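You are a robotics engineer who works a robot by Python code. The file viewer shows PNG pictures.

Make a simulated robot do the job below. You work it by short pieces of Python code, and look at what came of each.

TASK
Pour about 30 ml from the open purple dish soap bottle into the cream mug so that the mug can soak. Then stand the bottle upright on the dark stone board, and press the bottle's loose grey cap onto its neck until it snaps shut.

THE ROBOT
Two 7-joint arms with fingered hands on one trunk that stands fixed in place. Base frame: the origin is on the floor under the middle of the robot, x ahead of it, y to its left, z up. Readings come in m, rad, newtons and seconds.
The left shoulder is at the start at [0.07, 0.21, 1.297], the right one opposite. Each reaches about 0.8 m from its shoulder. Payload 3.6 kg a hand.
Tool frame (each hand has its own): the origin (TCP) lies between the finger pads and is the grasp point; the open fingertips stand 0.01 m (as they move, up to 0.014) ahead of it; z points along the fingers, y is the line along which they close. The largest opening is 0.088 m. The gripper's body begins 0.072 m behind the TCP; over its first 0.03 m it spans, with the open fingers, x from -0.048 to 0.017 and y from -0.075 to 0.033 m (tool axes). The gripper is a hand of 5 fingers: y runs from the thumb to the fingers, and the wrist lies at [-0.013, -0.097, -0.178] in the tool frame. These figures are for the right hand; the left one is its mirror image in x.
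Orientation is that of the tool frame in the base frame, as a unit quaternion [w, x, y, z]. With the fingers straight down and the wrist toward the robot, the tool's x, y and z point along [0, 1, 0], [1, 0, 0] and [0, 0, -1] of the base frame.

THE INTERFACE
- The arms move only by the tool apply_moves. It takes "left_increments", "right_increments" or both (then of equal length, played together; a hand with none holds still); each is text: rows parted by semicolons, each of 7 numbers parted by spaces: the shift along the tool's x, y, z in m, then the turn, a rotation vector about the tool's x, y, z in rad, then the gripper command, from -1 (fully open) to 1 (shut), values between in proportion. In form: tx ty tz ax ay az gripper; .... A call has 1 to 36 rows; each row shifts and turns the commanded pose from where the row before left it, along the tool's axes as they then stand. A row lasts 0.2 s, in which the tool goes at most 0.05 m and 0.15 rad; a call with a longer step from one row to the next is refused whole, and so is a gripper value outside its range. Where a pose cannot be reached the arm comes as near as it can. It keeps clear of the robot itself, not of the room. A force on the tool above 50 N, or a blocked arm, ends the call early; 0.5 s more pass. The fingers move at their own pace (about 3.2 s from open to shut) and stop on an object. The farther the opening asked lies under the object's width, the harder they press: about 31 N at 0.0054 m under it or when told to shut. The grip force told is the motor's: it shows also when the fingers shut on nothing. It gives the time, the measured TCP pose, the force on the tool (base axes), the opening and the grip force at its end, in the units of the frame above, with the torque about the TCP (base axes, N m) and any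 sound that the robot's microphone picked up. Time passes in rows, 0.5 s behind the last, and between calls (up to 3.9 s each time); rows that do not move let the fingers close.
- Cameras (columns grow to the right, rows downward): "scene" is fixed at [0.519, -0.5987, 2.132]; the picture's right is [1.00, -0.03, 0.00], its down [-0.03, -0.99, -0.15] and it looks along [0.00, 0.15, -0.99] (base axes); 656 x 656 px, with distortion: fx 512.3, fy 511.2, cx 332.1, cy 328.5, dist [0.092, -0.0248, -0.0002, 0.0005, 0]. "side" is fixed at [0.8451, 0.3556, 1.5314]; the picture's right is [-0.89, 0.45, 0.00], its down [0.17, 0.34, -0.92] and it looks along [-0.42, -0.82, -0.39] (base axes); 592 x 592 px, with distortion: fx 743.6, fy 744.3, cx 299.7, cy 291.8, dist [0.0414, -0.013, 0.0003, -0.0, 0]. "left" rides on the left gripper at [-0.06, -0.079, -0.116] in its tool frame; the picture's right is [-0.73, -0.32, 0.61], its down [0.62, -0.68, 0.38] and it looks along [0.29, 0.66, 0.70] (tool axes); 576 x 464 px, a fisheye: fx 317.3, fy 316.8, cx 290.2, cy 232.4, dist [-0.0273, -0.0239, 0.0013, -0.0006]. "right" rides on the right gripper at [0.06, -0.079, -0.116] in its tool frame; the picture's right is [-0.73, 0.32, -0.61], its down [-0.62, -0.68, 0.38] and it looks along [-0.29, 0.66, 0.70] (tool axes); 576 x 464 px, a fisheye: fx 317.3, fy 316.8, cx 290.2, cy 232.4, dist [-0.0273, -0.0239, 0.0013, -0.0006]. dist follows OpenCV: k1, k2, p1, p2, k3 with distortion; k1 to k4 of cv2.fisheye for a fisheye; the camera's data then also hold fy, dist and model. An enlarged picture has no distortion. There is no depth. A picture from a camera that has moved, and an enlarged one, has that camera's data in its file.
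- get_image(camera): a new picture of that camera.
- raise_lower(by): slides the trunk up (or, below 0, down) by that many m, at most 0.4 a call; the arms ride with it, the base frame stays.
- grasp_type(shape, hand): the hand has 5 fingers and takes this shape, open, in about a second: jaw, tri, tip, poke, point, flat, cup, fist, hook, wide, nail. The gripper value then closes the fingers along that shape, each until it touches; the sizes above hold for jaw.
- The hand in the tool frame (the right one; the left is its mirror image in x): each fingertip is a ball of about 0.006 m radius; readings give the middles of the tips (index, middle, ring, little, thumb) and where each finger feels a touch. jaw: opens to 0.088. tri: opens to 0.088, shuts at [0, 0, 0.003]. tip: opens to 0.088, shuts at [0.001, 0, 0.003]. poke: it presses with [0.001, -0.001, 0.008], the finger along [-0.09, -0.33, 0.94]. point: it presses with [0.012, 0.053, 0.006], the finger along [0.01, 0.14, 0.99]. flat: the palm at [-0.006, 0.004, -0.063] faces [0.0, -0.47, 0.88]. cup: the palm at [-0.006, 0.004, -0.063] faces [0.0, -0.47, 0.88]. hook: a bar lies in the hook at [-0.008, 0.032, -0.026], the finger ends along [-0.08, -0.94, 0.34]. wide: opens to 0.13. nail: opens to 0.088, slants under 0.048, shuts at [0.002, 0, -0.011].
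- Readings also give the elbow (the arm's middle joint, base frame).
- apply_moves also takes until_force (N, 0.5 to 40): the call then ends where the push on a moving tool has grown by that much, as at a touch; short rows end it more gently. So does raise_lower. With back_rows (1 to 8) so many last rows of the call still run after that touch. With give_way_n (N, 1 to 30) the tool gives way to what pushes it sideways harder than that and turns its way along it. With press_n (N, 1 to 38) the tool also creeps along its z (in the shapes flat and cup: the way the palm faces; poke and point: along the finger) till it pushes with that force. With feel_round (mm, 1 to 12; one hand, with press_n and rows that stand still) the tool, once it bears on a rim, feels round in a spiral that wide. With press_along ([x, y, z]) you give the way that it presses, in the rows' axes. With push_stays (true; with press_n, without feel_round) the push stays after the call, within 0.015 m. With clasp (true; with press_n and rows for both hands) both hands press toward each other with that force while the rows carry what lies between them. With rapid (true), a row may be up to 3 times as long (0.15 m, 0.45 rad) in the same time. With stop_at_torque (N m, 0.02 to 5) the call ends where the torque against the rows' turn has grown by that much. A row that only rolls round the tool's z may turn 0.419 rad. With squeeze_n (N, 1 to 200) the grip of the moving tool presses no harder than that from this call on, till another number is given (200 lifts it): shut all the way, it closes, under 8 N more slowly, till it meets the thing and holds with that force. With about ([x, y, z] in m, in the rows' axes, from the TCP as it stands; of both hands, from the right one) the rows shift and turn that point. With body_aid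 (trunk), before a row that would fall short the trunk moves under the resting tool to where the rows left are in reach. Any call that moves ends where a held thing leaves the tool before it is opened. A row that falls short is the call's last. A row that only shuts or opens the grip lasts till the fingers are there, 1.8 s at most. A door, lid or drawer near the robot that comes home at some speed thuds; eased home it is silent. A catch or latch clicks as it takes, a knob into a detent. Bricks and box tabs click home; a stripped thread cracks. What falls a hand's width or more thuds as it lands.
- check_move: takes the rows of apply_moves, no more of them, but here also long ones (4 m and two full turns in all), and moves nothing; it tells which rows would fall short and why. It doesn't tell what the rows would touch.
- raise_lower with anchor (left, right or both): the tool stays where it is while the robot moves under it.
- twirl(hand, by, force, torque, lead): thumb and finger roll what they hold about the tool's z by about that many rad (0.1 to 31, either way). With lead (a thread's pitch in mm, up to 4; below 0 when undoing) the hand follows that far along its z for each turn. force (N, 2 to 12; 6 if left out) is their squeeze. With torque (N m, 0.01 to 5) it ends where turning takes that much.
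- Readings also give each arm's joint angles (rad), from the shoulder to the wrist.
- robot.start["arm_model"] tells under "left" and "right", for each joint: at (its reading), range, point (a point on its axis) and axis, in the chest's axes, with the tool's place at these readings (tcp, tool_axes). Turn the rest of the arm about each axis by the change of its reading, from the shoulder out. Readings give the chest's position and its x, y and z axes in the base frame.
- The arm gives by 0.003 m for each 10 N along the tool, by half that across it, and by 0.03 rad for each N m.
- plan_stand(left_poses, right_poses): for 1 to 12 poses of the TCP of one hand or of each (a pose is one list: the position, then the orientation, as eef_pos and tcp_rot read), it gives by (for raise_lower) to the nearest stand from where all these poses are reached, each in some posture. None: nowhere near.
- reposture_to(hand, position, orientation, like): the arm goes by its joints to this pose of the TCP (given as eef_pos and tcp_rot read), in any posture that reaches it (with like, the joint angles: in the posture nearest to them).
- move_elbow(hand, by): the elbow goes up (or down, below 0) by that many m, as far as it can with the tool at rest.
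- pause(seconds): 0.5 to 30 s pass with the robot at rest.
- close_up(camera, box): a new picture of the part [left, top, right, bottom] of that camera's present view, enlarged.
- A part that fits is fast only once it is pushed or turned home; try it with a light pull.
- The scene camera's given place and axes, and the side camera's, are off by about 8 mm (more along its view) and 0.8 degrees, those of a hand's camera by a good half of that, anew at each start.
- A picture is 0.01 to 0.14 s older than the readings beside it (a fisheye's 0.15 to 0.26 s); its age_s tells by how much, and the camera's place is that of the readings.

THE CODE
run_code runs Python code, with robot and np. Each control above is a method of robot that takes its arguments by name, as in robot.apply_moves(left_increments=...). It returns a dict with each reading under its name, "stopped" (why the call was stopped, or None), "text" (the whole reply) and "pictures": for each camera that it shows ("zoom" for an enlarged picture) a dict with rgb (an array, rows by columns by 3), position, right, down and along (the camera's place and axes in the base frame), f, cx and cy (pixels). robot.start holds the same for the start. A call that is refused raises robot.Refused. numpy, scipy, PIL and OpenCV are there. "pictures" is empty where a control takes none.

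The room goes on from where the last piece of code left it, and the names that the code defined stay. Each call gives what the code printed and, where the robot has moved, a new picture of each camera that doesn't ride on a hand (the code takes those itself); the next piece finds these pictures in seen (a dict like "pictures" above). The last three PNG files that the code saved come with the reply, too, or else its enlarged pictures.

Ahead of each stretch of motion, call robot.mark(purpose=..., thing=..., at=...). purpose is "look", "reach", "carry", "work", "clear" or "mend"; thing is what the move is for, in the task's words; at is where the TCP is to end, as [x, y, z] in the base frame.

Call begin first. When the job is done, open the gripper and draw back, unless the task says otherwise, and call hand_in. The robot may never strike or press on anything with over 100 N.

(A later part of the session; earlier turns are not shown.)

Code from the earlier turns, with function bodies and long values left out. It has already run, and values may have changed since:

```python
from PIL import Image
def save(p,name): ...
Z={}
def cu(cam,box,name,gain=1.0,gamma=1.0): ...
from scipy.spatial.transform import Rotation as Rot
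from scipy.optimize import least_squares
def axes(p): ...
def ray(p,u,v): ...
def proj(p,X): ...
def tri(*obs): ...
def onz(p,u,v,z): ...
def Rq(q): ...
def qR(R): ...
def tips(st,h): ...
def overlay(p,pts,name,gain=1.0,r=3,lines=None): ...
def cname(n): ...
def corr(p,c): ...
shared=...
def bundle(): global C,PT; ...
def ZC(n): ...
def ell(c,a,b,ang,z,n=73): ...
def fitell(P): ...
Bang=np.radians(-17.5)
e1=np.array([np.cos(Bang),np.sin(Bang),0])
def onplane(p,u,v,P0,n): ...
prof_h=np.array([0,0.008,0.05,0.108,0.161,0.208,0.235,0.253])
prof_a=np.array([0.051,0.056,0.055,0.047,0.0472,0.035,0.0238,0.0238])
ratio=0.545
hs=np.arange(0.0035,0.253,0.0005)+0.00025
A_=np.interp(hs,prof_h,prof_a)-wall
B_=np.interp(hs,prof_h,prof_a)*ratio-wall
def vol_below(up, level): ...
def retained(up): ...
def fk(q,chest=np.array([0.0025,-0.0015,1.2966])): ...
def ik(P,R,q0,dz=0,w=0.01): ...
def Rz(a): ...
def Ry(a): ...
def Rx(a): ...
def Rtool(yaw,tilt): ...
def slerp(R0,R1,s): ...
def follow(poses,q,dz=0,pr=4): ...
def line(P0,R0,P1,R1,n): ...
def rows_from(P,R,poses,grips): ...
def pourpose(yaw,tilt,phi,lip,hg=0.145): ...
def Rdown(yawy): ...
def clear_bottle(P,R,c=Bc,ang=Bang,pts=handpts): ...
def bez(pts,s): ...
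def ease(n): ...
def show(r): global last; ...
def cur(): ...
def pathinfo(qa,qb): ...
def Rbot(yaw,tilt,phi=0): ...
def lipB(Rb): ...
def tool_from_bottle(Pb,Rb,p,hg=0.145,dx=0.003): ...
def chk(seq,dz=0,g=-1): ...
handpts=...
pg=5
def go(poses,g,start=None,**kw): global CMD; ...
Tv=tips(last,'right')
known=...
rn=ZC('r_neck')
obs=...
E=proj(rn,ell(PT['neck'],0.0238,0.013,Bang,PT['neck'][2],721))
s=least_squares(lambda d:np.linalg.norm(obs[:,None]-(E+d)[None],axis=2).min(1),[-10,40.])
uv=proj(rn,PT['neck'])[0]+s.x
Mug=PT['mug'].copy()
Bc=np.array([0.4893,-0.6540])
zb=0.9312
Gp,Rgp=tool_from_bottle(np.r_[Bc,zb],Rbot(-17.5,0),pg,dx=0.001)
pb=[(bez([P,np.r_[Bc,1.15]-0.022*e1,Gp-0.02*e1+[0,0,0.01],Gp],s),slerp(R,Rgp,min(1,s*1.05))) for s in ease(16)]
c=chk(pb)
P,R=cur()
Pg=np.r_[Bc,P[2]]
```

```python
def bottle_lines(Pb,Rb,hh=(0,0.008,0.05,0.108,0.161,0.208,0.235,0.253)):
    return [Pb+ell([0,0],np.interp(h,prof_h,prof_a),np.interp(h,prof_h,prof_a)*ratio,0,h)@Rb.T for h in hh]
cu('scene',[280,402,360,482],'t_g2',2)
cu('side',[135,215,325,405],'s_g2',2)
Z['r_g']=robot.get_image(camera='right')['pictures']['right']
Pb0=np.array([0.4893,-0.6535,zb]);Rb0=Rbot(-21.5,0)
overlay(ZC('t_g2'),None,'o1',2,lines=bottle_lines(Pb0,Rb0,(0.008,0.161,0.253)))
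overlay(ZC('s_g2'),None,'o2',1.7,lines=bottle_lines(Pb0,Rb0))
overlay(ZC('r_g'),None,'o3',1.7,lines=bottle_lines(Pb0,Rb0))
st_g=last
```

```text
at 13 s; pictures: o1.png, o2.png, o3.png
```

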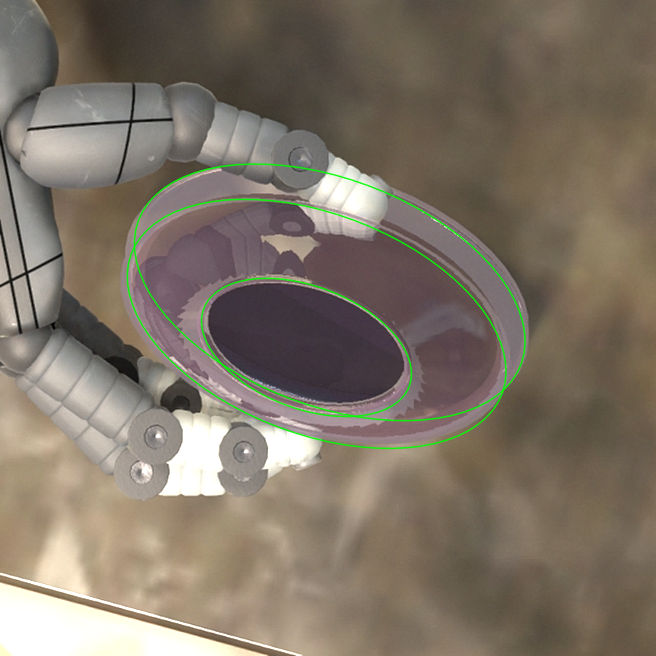

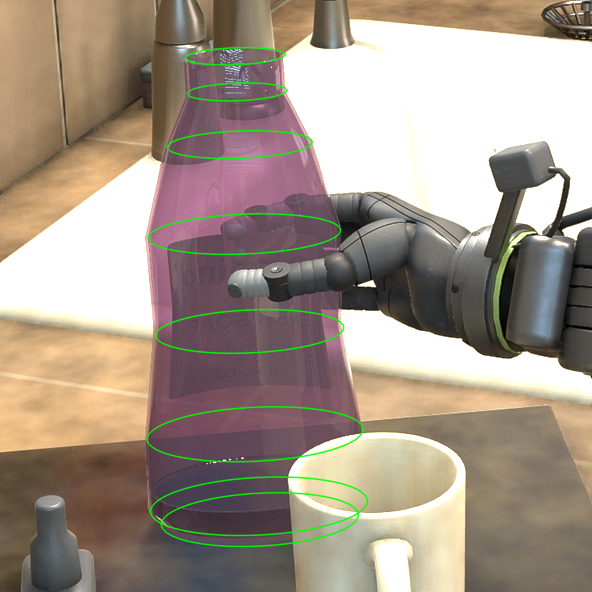

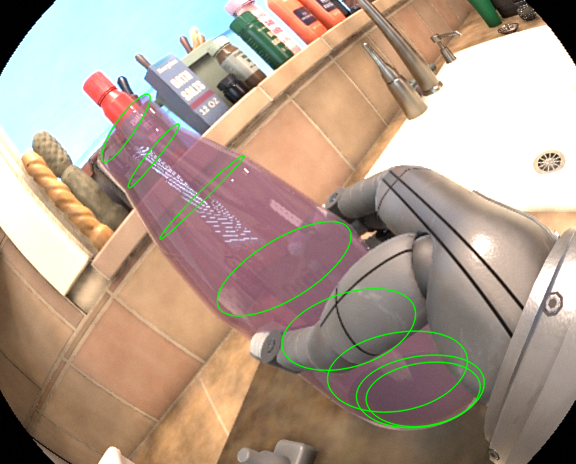

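```python
Pb0=np.array([0.4895,-0.6533,zb]);Rb0=Rbot(-21,0)
P,R=cur();HB_R=R.T@Rb0;HB_t=R.T@(Pb0-P)
def b2t(Pb,Rb): R=Rb@HB_R.T; return Pb-R@HB_t,R
def t2b(P,R): return P+R@HB_t,R@HB_R
bsurf=np.vstack([ell([0,0],a,a*ratio,0,h,25) for h,a in zip(np.linspace(0,0.253,40),np.interp(np.linspace(0,0.253,40),prof_h,prof_a))])
def mugclear(W):
    dr=np.maximum(np.linalg.norm(W[:,:2]-Mug[:2],axis=1)-0.041,0);dz=np.maximum(W[:,2]-Mug[2],0);return np.hypot(dr,dz).min()
YAW,PHI=52,15
dirp=np.array([np.cos(np.radians(YAW)),np.sin(np.radians(YAW)),0])
LIP=Mug+[0,0,0.024]-0.008*dirp
def pour(t,lip=None):
    Rb=Rbot(YAW,t,PHI);return b2t((LIP if lip is None else lip)-Rb@lipB(Rb),Rb)
Pq,Rq_=pour(88)
def sm(x): x=np.clip(x,0,1);return x*x*(3-2*x)
carry=[]
for s in np.linspace(0,1,31)[1:]:
    u=sm((s-0.08)/0.92)
    Pp=P+(Pq-P)*sm((s-0.1)/0.9)+np.array([0,0,0.04])*sm(s/0.25)*(1-sm((s-0.5)/0.5))
    carry.append((Pp,slerp(R,Rq_,u)))
for a,b in carry[1::2]:
    Pb,Rb=t2b(a,b);W=Pb+bsurf@Rb.T
    print(a,'tilt',round(np.degrees(np.arccos(Rb[2,2]))),'mug',round(mugclear(W),3),'board',round(W[:,2].min()-zb,3),'hand',round(mugclear(a+np.vstack([handpts,[0.06,-0.079,-0.116]])@b.T),3))
print(chk(carry+[pour(t) for t in (92,96,100,104,108)],g=1))
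```

```text
[ 0.4894 -0.6532  1.0836] tilt 0 mug 0.073 board 0.007 hand 0.058
[ 0.4891 -0.653   1.0986] tilt 1 mug 0.074 board 0.021 hand 0.065
[ 0.4866 -0.6512  1.1123] tilt 4 mug 0.076 board 0.033 hand 0.08
[ 0.4821 -0.6479  1.1162] tilt 10 mug 0.079 board 0.035 hand 0.093
[ 0.4759 -0.6434  1.1158] tilt 17 mug 0.082 board 0.033 hand 0.087
[ 0.4685 -0.638   1.1154] tilt 25 mug 0.086 board 0.034 hand 0.082
[ 0.4601 -0.6319  1.1149] tilt 35 mug 0.089 board 0.039 hand 0.079
[ 0.4513 -0.6254  1.1139] tilt 44 mug 0.087 board 0.047 hand 0.079
[ 0.4423 -0.6189  1.1098] tilt 54 mug 0.079 board 0.055 hand 0.078
[ 0.4337 -0.6126  1.1031] tilt 63 mug 0.068 board 0.063 hand 0.074
[ 0.4257 -0.6068  1.095 ] tilt 71 mug 0.054 board 0.07 hand 0.072
[ 0.4188 -0.6018  1.0867] tilt 78 mug 0.039 board 0.075 hand 0.073
[ 0.4134 -0.5979  1.0793] tilt 83 mug 0.027 board 0.079 hand 0.075
[ 0.4099 -0.5953  1.0741] tilt 87 mug 0.019 board 0.081 hand 0.077
[ 0.4086 -0.5944  1.072 ] tilt 88 mug 0.015 board 0.082 hand 0.077
every row is in reach
at 13 s; pictures: scene, side
```

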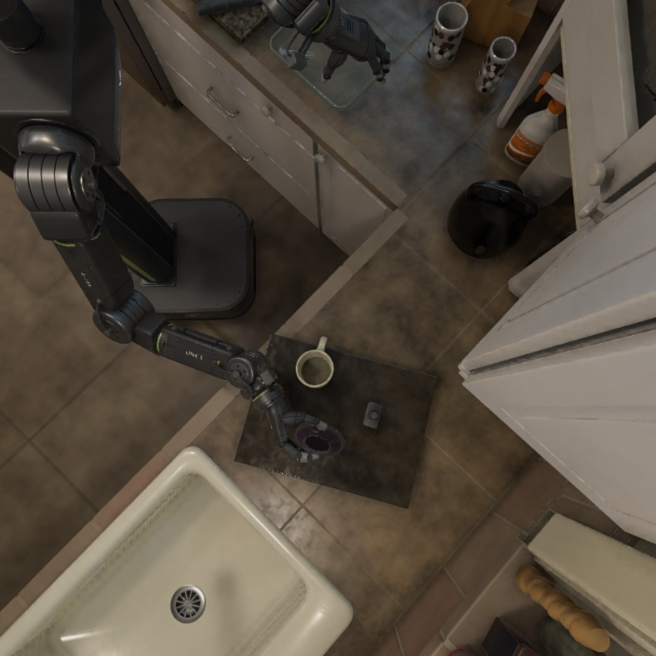

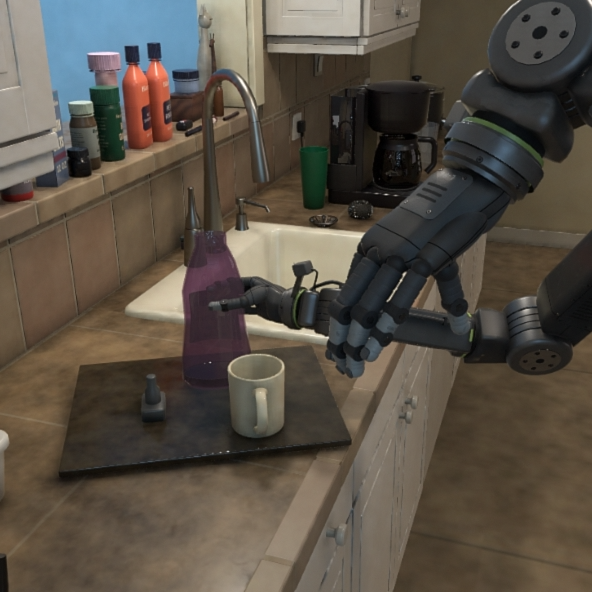

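```python
cu('scene',[285,338,345,398],'t_mug0',1.3)
Pq,Rq_=pour(84,LIP+[0,0,0.008]-0.002*dirp)
P,R=cur();carry=[]
for s in np.linspace(0,1,31)[1:]:
    u=sm((s-0.08)/0.92)
    Pp=P+(Pq-P)*sm((s-0.1)/0.9)+np.array([0,0,0.035])*sm(s/0.25)*(1-sm((s-0.5)/0.5))
    carry.append((Pp,slerp(R,Rq_,u)))
c=chk(carry,g=1);print(c);assert c.startswith('every')
robot.mark(purpose='carry',thing='purple dish soap bottle, to the cream mug',at=[float(x) for x in Pq])
r=go(carry,1)
Z['r_p']=robot.get_image(camera='right')['pictures']['right']
Pb,Rb=t2b(*cur())
overlay(ZC('r_p'),None,'o3',1.3,lines=bottle_lines(Pb,Rb,(0.008,0.161,0.253))+[ell(Mug,0.04,0.04,0,Mug[2])])
cu('side',[210,250,400,440],'s_p',1.6)
cu('scene',[220,330,380,490],'t_p',1.8)
```

```text
every row is in reach
t 19.4 stopped None
  right_eef_pos [0.409, -0.5969, 1.0715]
  right_tcp_rot [0.087, 0.898, 0.428, 0.052]
  right_force [-0.3, -0.1, -1.3]
  right_wrist_torque [0.08, -0.05, 0.02]
  right_opening 0.0403
  right_gripper_force 21.9
  right_shape jaw
  right_fingertips [[0.0049, 0.0296, 0.003], [-0.0094, 0.0291, 0.0031], [-0.0231, 0.0287, 0.0002], [-0.0361, 0.0263, -0.0105], [-0.0006, -0.0296, 0.0029]]
  right_touch [[0.005, 0.0253, 0.0036], [-0.0084, 0.0259, 0.0032], [-0.023, 0.025, 0.0002], [-0.0365, 0.0233, -0.0088], [0.0005, -0.0256, 0.003]]
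  right_joint angles [-0.82, 1.138, 0.866, 1.915, 0.717, -1.021, 0.836]
  right_elbow [0.0037, -0.4987, 1.2098]
  right joints allow a turn about the tool's z of [0.698, -2.094]
  chest position [0.0038, -0.0028, 1.2961]
 err mm [ 2.2663 -0.0723 -0.9369] deg [ 0.1068 -0.3688 -0.032 ]
at 19 s; pictures: scene, side, o3.png, s_p.png, t_p.png
```

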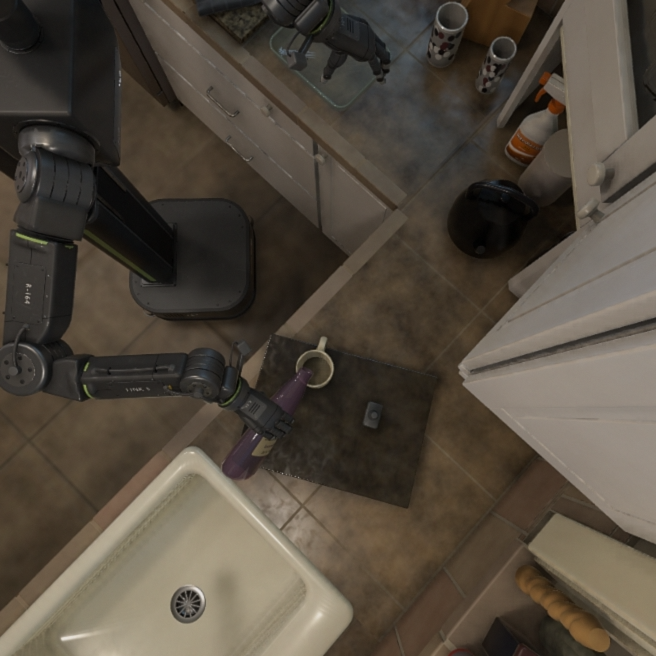

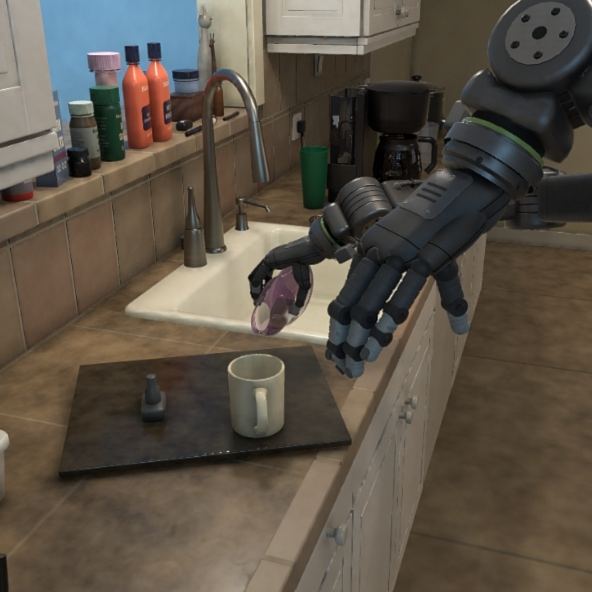

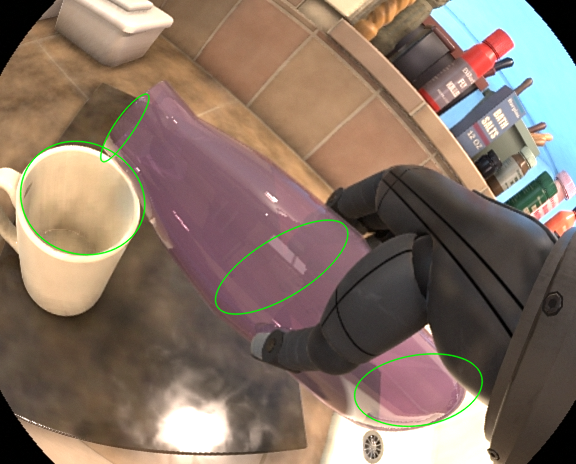

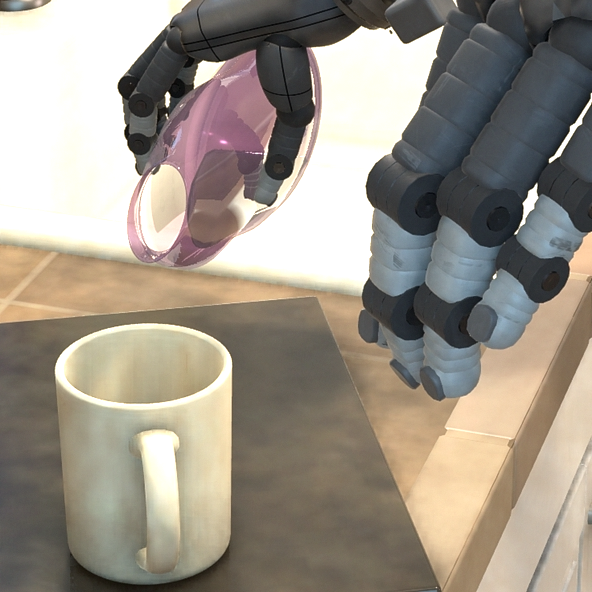

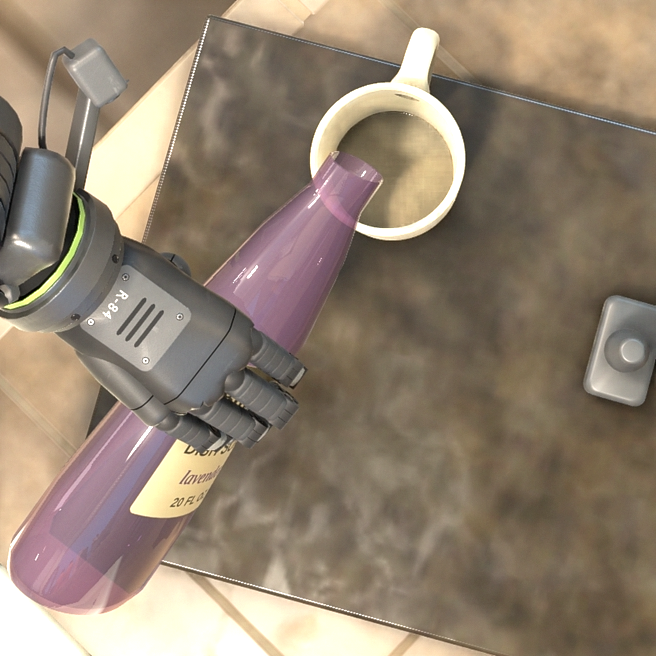

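```python
cu('right',[10,130,160,280],'r_m0',1.2)
cu('right',[80,60,220,200],'r_n0',1.4)
cu('side',[240,255,330,345],'s_n0',1.3)
cu('right',[60,40,484,464],'r_all0',1.4)
```

```text
at 19 s; pictures: r_n0.png, s_n0.png, r_all0.png
```

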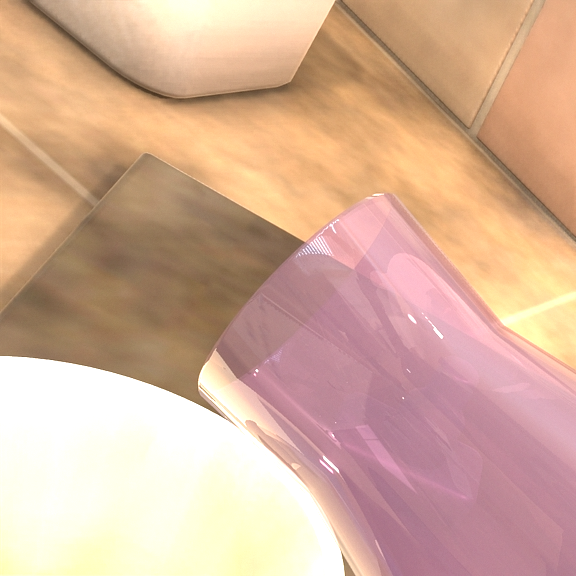

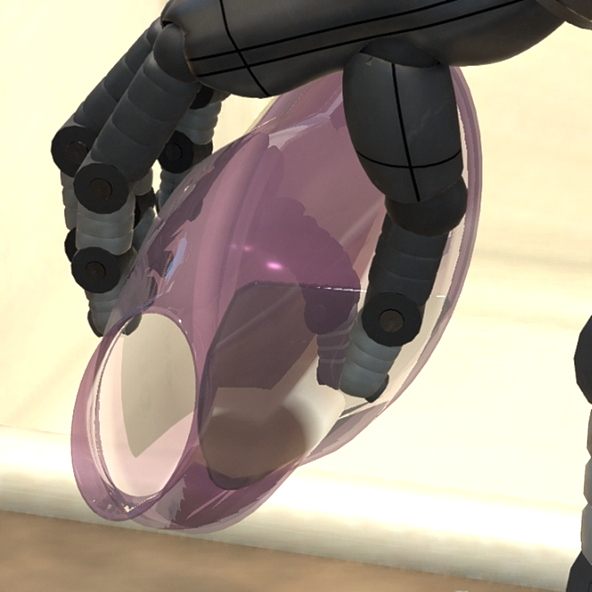

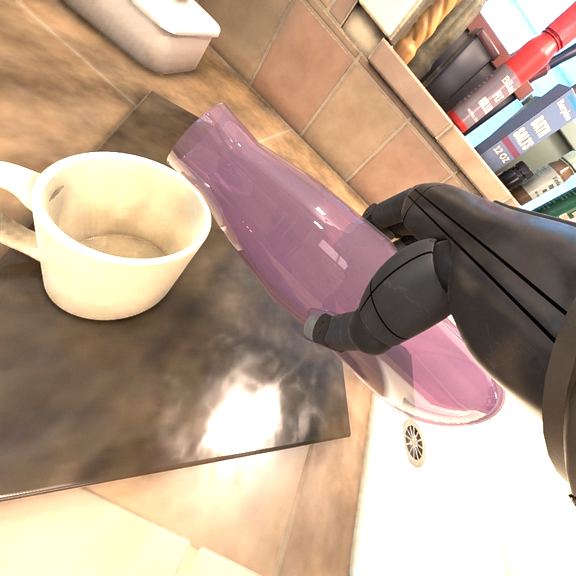

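View /workdir/runs/start0/r_m0.png

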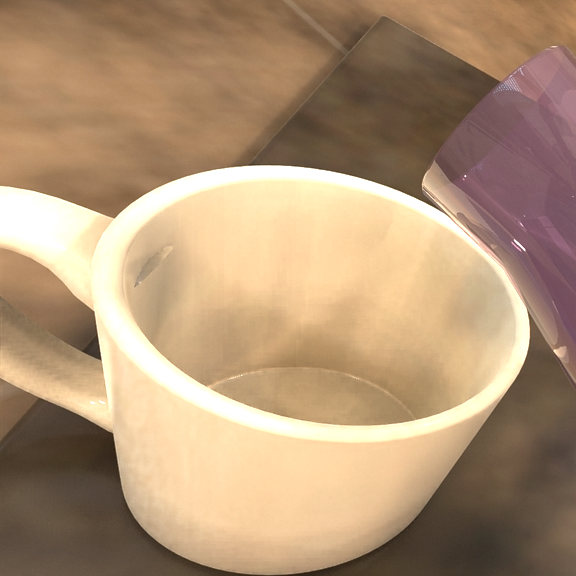

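```python
def silres(p,Pb,Rb,pts,ph=None,pa=None,rt=None):
    ph=prof_h if ph is None else ph;pa=prof_a if pa is None else pa;rt=ratio if rt is None else rt
    E=[proj(p,Pb+ell([0,0],a,a*rt,0,h,49)@Rb.T) for h,a in zip(ph,pa)]
    from scipy.spatial import ConvexHull
    pts=np.array(pts,float);D=[]
    for a,b in zip(E[:-1],E[1:]):
        eq=ConvexHull(np.vstack([a,b])).equations;D.append((pts@eq[:,:2].T+eq[:,2]).max(1))
    return np.min(D,axis=0)/p['f']*np.linalg.norm(Pb+Rb[:,2]*0.13-p['position'])*1000
obs1={'t_p':[(313,182),(270,222),(204,291),(110,414),(20,530),(9,562),(40,600),(90,613),(135,590),(183,527),(303,352),(340,275),(358,225),(381,181),(355,158)],
'r_n0':[(198,385),(215,347),(260,287),(320,231),(375,194),(395,195),(450,262),(500,323),(570,365),(230,420)],
'r_all0':[(320,186),(260,140),(225,233),(260,285),(300,318),(380,395),(420,420),(460,425),(495,413),(505,397)],
's_n0':[(72,440),(85,495),(115,520),(200,532),(260,500),(330,452),(440,320),(482,180),(465,85),(95,360),(160,225),(230,145)]}
def fitbottle(obs,Pb,Rb,shape=False):
    ps={n:ZC(n) for n in obs};c=Pb+Rb[:,2]*0.145
    def un(x): R=Rb@Rot.from_rotvec(x[3:6]).as_matrix();return c+Rb@x[:3]-R[:,2]*0.145,R
    def f(x):
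        P,R=un(x);return np.concatenate([silres(ps[n],P,R,obs[n],pa=prof_a*(1+x[6]*shape),rt=ratio+x[7]*shape) for n in obs]+[x[:3]/0.005,x[3:]/0.1])
    s=least_squares(f,np.zeros(8),diff_step=None,x_scale=[.001]*3+[.01]*5,loss='soft_l1')
    print('shift mm',s.x[:3]*1000,'rot',np.degrees(s.x[3:6]),s.x[6:],'res',np.round(s.fun[:-8],1));return un(s.x)
ratio=0.535
Pb,Rb=fitbottle(obs1,*t2b(*cur()),shape=True)
print('tilt',np.degrees(np.arccos(Rb[2,2])),'up',Rb[2],'lip-mug',Pb+Rb@lipB(Rb)-Mug)
def circres(p,c,r,pts):
    # radial miss (mm) of pixels laid on the circle's plane
    return np.array([np.linalg.norm(onz(p,u,v,c[2])[:2]-c[:2])-r for u,v in pts])*1000
rm=ZC('r_m0')
rim=[(92,270),(112,219),(170,181),(260,165),(350,176),(430,204),(490,246),(529,320)]
rin=[(123,280),(150,335),(220,393),(300,420),(380,425),(460,405),(505,365),(514,320)]
wl=[(212,385),(240,373),(290,367),(340,372),(380,388),(410,412)]
s=least_squares(lambda x:np.r_[circres(rm,Mug+x[:3]-[0,0,0.001],0.0402,rim),circres(rm,Mug+x[:3]-[0,0,0.001],0.036,rin),x[:3]/0.005],np.zeros(3));print(s.x,s.fun);Mh=Mug+s.x
for rw in (0.033,0.034,0.035,0.036):
    s=least_squares(lambda x:circres(rm,np.r_[Mh[:2],x[0]],rw,wl),[0.95]);print(rw,s.x-Mh[2],s.fun)
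Image.open('t_mug0.png').save('o1.png')
```

```text
shift mm [-1.4932  1.083  -0.9239] rot [ 0.6873 -5.0247  6.6061] [-0.0296  0.0266] res [-0.2 -0.9 -1.  -0.2 -0.4 -1.2 -3.4 -2.8 -0.6  1.1  3.4  2.   0.4 -1.  -2.2  1.   0.3  0.2 -0.4 -0.3  0.7  0.3 -0.7 -0.3  0.9 -2.4  1.2  0.5  3.1
 -0.1  0.1  0.7  1.8  2.2  0.6  0.3 -1.5 -3.9 -0.3 -2.8  0.2 -3.  -0.5 -0.8  0.9 -0.6  0.8]
tilt 78.63346316550164 up [-0.9692 -0.1478  0.1971] lip-mug [-0.0072 -0.0058  0.0421]
[-0.004   0.0023 -0.0002] [-0.3081  0.0138  0.1478  0.2522 -0.1372  0.3243  0.3091 -0.5268  0.0992 -0.4757  0.1332  0.3285  0.3594  0.352   0.0347 -0.4403 -0.8005  0.4664
 -0.0497]
0.033 [-0.087] [-0.0124  0.5026 -0.0378 -0.0496 -0.3004 -0.0575]
0.034 [-0.0888] [-0.2204  0.4492  0.0671  0.1009 -0.2429 -0.2172]
0.035 [-0.0905] [-0.4176  0.4003  0.1688  0.2458 -0.1861 -0.368 ]
0.036 [-0.0923] [-0.605   0.3554  0.2674  0.3854 -0.1303 -0.5106]
at 19 s; pictures: o1.png
```

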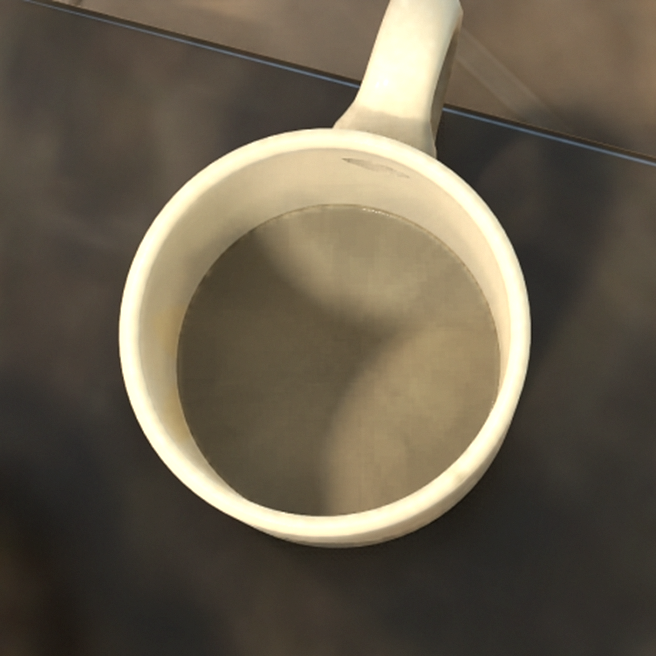

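```python
P,R=cur();HB_R=R.T@Rb;HB_t=R.T@(Pb-P)
az=np.arctan2(Rb[1,2],Rb[0,2]);print(np.degrees(az));dirp=np.array([np.cos(az),np.sin(az),0]);axp=np.array([-dirp[1],dirp[0],0])
def tiltpath(d,n,shift=np.zeros(3),hold=0,lin=False):
    P,R=cur();Pb,Rb=t2b(P,R);L=Pb+Rb@lipB(Rb);out=[]
    for s in (np.linspace(0,1,n+1)[1:] if lin else ease(n)):
        Q=Rot.from_rotvec(axp*np.radians(d)*s).as_matrix();out.append((L+np.array(shift)*s+Q@(P-L),Q@R))
    return out+[out[-1]]*hold
tp=tiltpath(11.4,12,np.array([0.001,0.001,-0.017]))
for a,b in tp[2::3]:
    Pb_,Rb_=t2b(a,b);print(round(mugclear(Pb_+bsurf@Rb_.T),4))
robot.mark(purpose='work',thing='pour dish soap into the cream mug',at=[float(x) for x in tp[-1][0]])
r=go(tp,1,squeeze_n=29)
k=1
def looks(k):
    cu('right',[60,40,484,464],f'r_all{k}',1.3);cu('right',[80,60,220,200],f'r_n{k}',1.2)
    cu('scene',[220,330,380,490],f't_p{k}',1.8)
    cu('side',[215,265,335,385],f's_n{k}',1.3)
    cu('right',[10,100,190,280],f'r_m{k}',1.1)
looks(1)
```

```text
52.364303006781505
0.0233
0.0213
0.0191
0.0175
t 22.2 stopped None
  right_eef_pos [0.41, -0.5941, 1.0755]
  right_tcp_rot [0.13, 0.891, 0.434, -0.036]
  right_force [0.5, -0.8, -1.9]
  right_wrist_torque [0.04, -0.04, 0.01]
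  right_opening 0.0376
  right_gripper_force 28.6
  right_shape jaw
  right_fingertips [[0.0049, 0.0296, 0.003], [-0.0094, 0.0291, 0.0031], [-0.0231, 0.0287, 0.0002], [-0.0361, 0.0263, -0.0105], [0.0008, -0.028, 0.0031]]
  right_touch [[0.0047, 0.0258, 0.0028], [-0.0093, 0.0263, 0.0029], [-0.0232, 0.0254, 0.0001], [-0.0349, 0.0241, -0.0089], [-0.0001, -0.0255, 0.0032]]
  right_joint angles [-0.833, 1.23, 0.817, 1.957, 0.586, -1.152, 0.883]
  right_elbow [0.0218, -0.506, 1.2247]
  right joints allow a turn about the tool's z of [0.349, -2.443]
  chest position [0.0039, -0.0028, 1.2961]
 err mm [-1.4311 -0.056  -0.5479] deg [ 0.1575 -0.0006 -0.1832]
at 22 s; pictures: scene, side, t_p1.png, s_n1.png, r_m1.png
```

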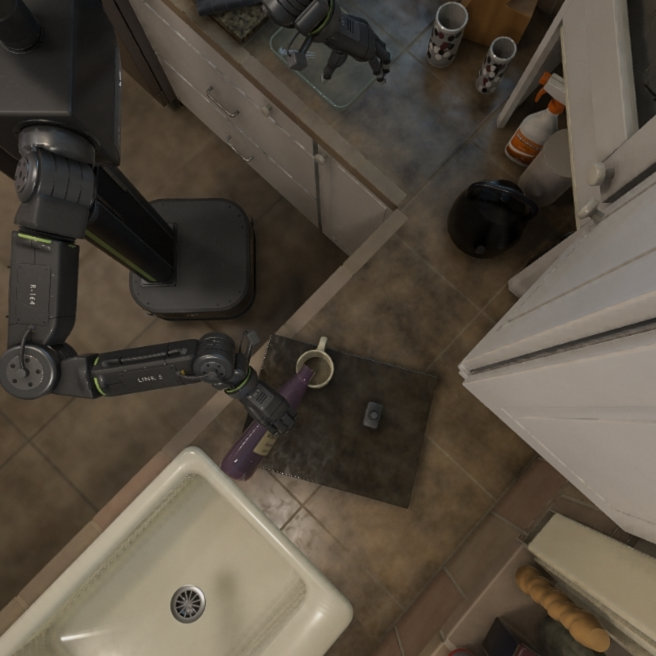

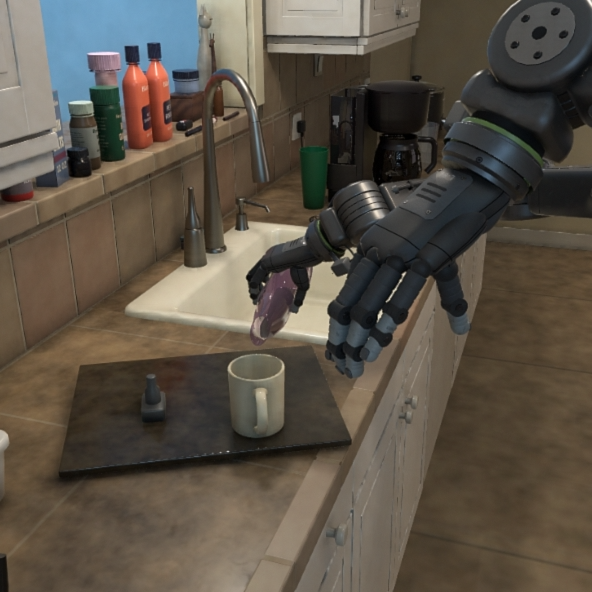

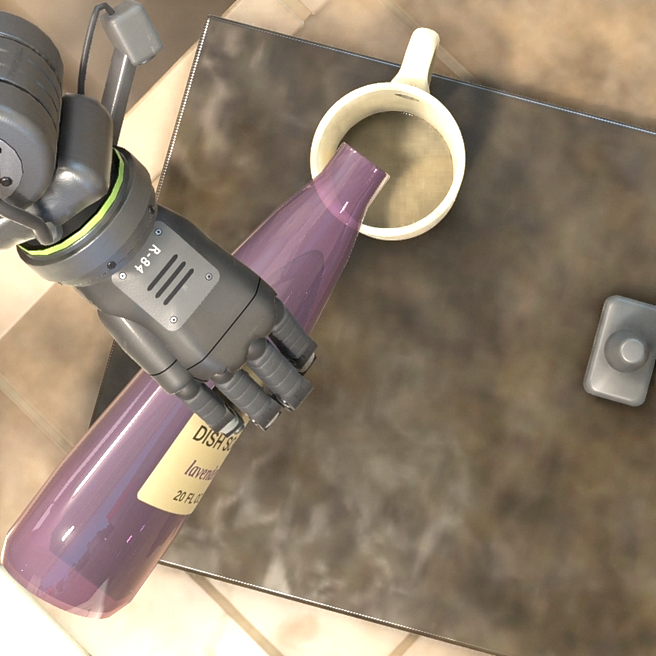

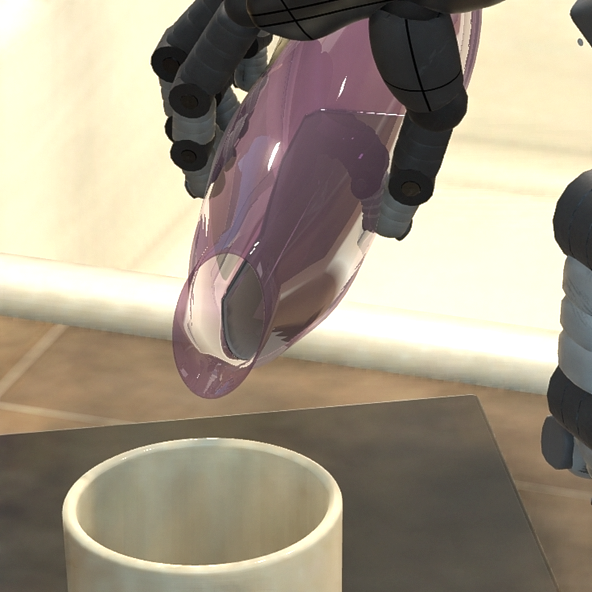

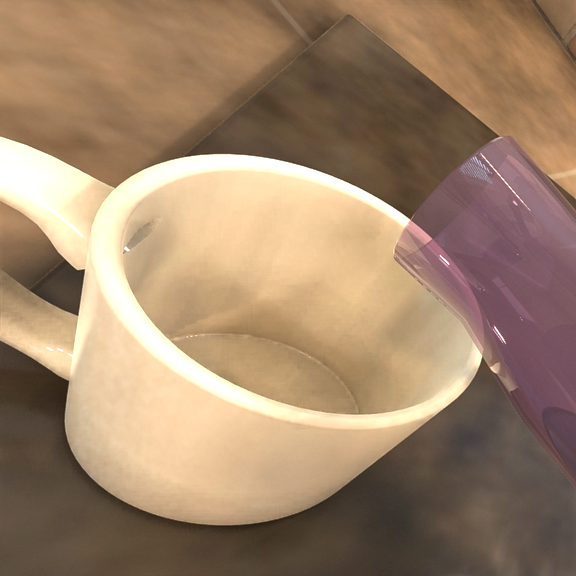

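```python
Pb,Rb=t2b(*cur())
def liqline(Pb,Rb,vol):
    up=Rb[2];from scipy.optimize import brentq
    lev=brentq(lambda l:vol_below(up,l)-vol,-0.2,0.3);L=[];Rr=[]
    for h,a,b in zip(hs,A_,B_):
        s=np.hypot(a*up[0],b*up[1]);t=(lev-h*up[2])/s
        if abs(t)<1:
            t0=np.arctan2(b*up[1],a*up[0]);d=np.arccos(t)
            L.append([a*np.cos(t0+d),b*np.sin(t0+d),h]);Rr.append([a*np.cos(t0-d),b*np.sin(t0-d),h])
    return Pb+np.array(L+Rr[::-1]+L[:1])@Rb.T
cu('right',[100,110,280,290],'r_l1',2.2)
overlay(ZC('r_all1'),None,'o1',1.8,lines=bottle_lines(Pb,Rb,(0.008,0.161,0.253))+[liqline(Pb,Rb,80)])
overlay(ZC('r_l1'),None,'o2',2.2,lines=[liqline(Pb,Rb,80)])
```

```text
at 22 s; pictures: r_l1.png, o1.png, o2.png
```

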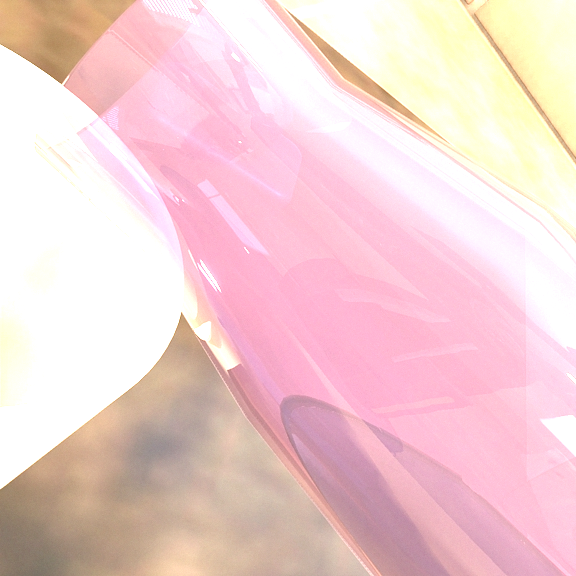

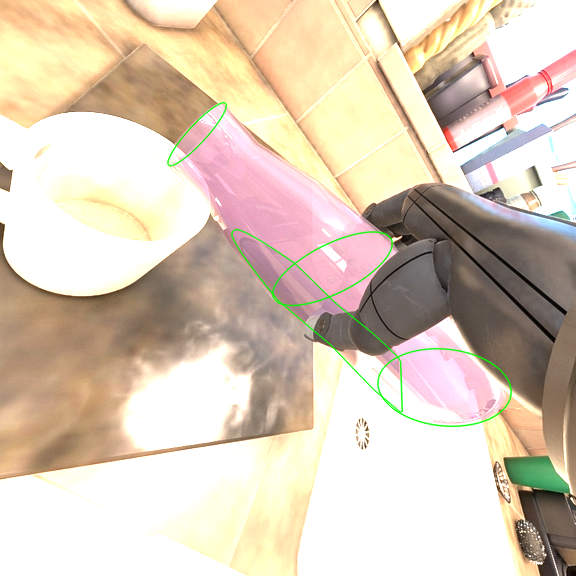

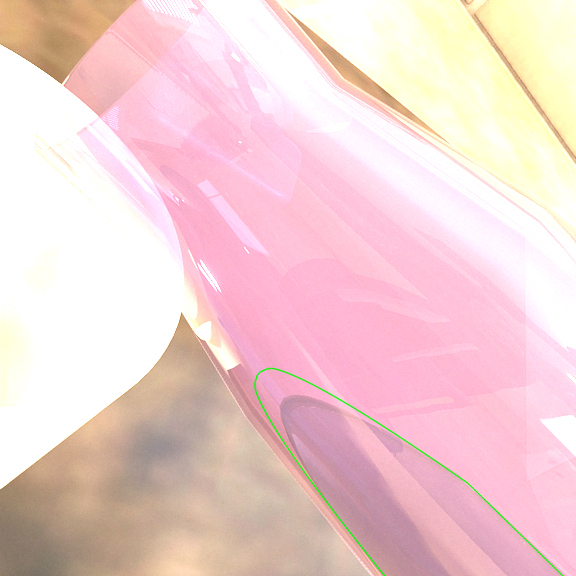

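```python
def tilt_now(): Pb,Rb=t2b(*cur());return np.degrees(np.arccos(Rb[2,2]))
print(tilt_now())
tp=tiltpath(3.6,8,np.array([0.002,0.001,-0.003]),hold=2)
robot.mark(purpose='work',thing='pour dish soap into the cream mug',at=[float(x) for x in tp[-1][0]])
r=go(tp,1);print(tilt_now())
def looks(k):
    cu('side',[215,285,335,405],f's_n{k}',1.3)
    cu('scene',[275,338,345,408],f't_m{k}',1.4)
    cu('right',[20,90,240,310],f'r_m{k}',1.15)
looks(2)
```

```text
89.9085562587703
t 24.2 stopped None
  left_mean force [0.12, -0.37, -0.27]
  right_eef_pos [0.413, -0.5915, 1.0793]
  right_tcp_rot [0.145, 0.886, 0.435, -0.066]
  right_force [-1.1, 0.1, -0.5]
  right_mean force [-0.1, -0.27, -1.31]
  right_wrist_torque [0.06, -0.03, -0.01]
  right_opening 0.0376
  right_gripper_force 28.7
  right_shape jaw
  right_fingertips [[0.0049, 0.0296, 0.003], [-0.0094, 0.0291, 0.0031], [-0.0231, 0.0287, 0.0002], [-0.0361, 0.0263, -0.0105], [0.0008, -0.028, 0.0031]]
  right_touch [[0.0052, 0.0257, 0.0038], [-0.0094, 0.0265, 0.0033], [-0.0231, 0.0247, 0.0002], [-0.0347, 0.0245, -0.0088], [-0.0003, -0.0249, 0.0029]]
  right_joint angles [-0.834, 1.278, 0.791, 1.962, 0.555, -1.203, 0.902]
  right_elbow [0.0325, -0.5092, 1.2352]
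  right joints allow a turn about the tool's z of [0.349, -2.443]
  chest position [0.0039, -0.0028, 1.2961]
 err mm [0.0169 0.3251 0.1371] deg [-0.2442  0.1538 -0.0334]
93.79574005151488
at 26 s; pictures: scene, side, s_n2.png, t_m2.png, r_m2.png
```

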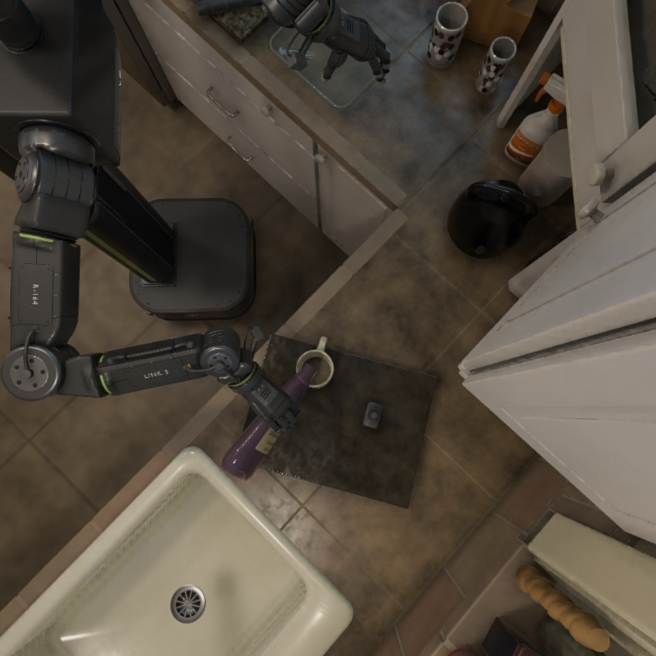

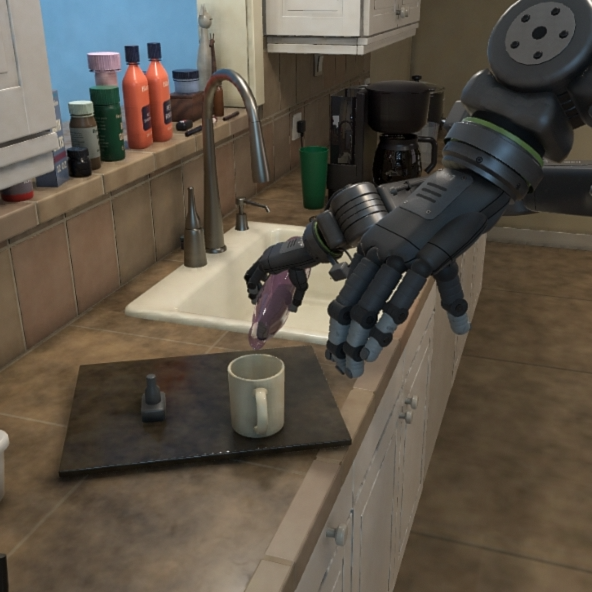

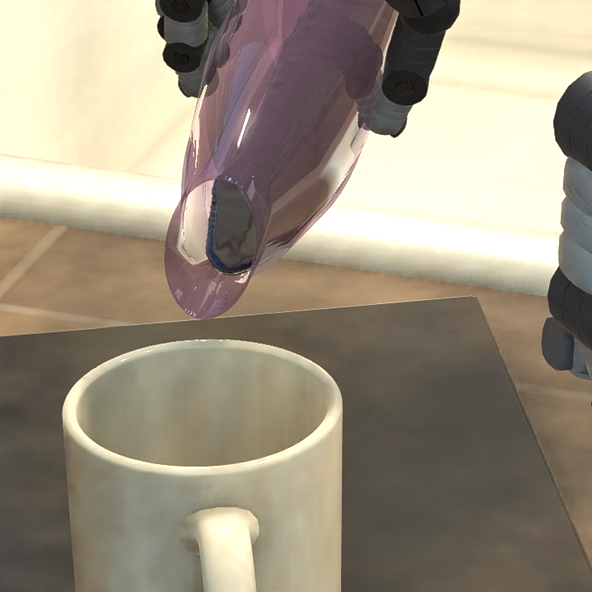

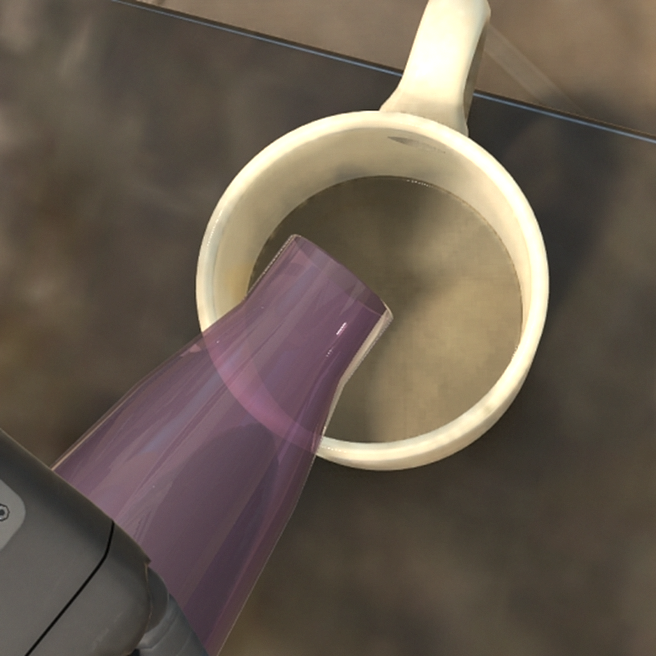

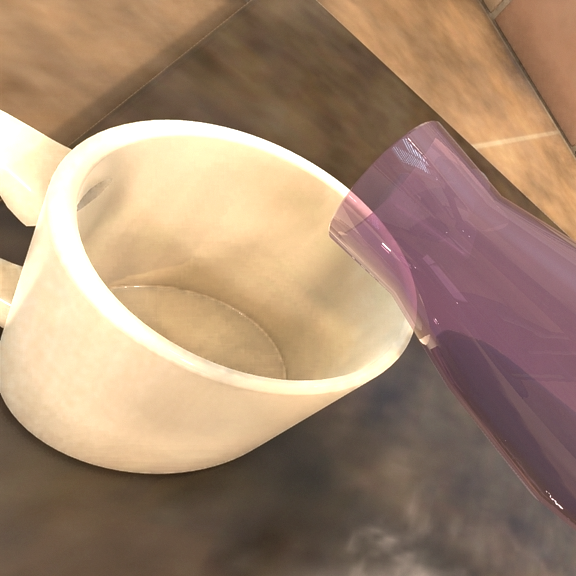

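```python
Pb,Rb=t2b(*cur())
cu('right',[100,110,280,290],'r_l2',1.5);cu('right',[60,40,484,464],'r_all2',1.3);cu('scene',[215,345,355,485],'t_p2',2.5)
overlay(ZC('r_l2'),None,'o2',1.6,lines=[liqline(Pb,Rb,v) for v in (50,80)])
cu('right',[260,280,490,464],'r_back2',1.5)
```

```text
at 32 s; pictures: t_p2.png, o2.png, r_back2.png
```

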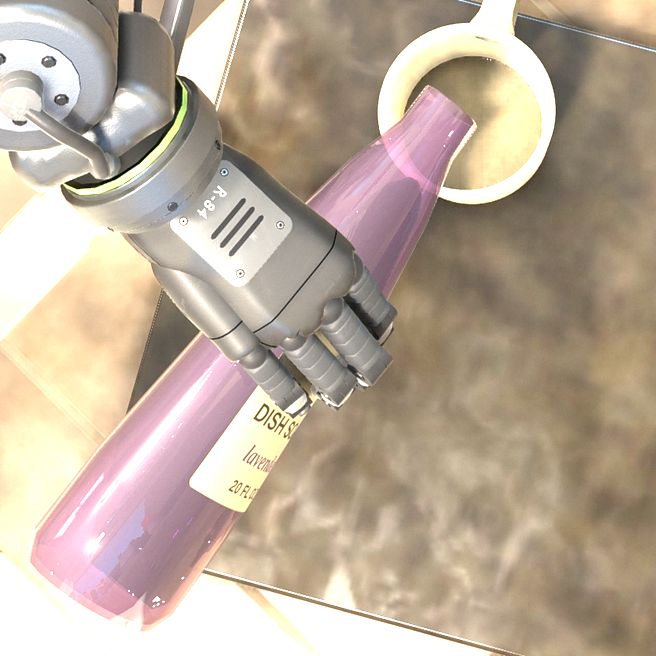

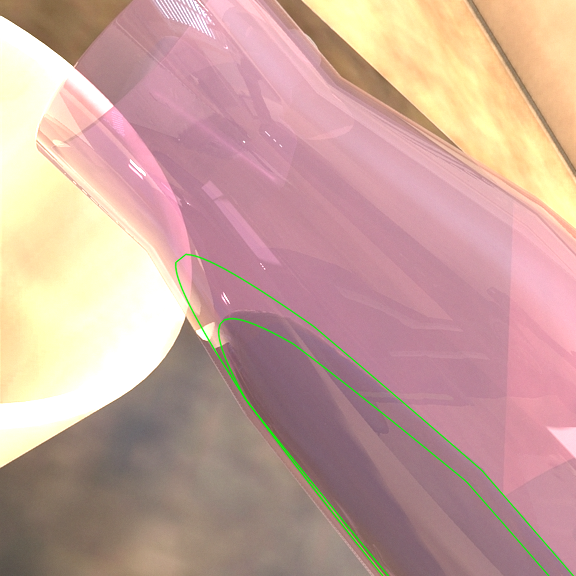

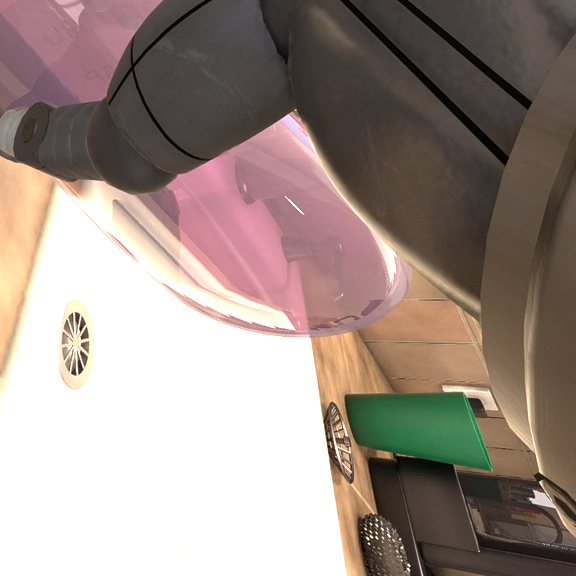

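```python
tp=tiltpath(1.3,5,hold=3)
r=go(tp,1);print(tilt_now())
cu('scene',[275,338,345,408],'t_m3',1.4)
cu('right',[20,90,240,310],'r_m3',1.15)
```

```text
t 37.3 stopped None
  left_mean force [-0.38, 0.01, 0.07]
  right_eef_pos [0.414, -0.592, 1.0819]
  right_tcp_rot [0.151, 0.885, 0.435, -0.073]
  right_force [0.9, -0.4, -1.4]
  right_mean force [-0.28, 0.02, -0.96]
  right_wrist_torque [0.07, -0.04, -0.03]
  right_opening 0.0376
  right_gripper_force 28.6
  right_shape jaw
  right_fingertips [[0.0049, 0.0296, 0.003], [-0.0094, 0.0291, 0.0031], [-0.0222, 0.029, 0.0003], [-0.0361, 0.0263, -0.0105], [0.0006, -0.0281, 0.0021]]
  right_touch [[0.0047, 0.0256, 0.0034], [-0.0092, 0.0254, 0.0028], [-0.021, 0.0248, 0.0004], [-0.0347, 0.0229, -0.0095], [-0.0009, -0.0246, 0.0024]]
  right_joint angles [-0.834, 1.286, 0.791, 1.97, 0.546, -1.22, 0.901]
  right_elbow [0.0315, -0.5097, 1.2363]
  right joints allow a turn about the tool's z of [0.349, -2.443]
  chest position [0.0039, -0.0028, 1.2961]
 err mm [ 0.5752 -1.0509  0.2241] deg [ 0.0547 -0.3749 -0.0181]
94.82240582629328
at 38 s; pictures: scene, side, t_m3.png, r_m3.png
```

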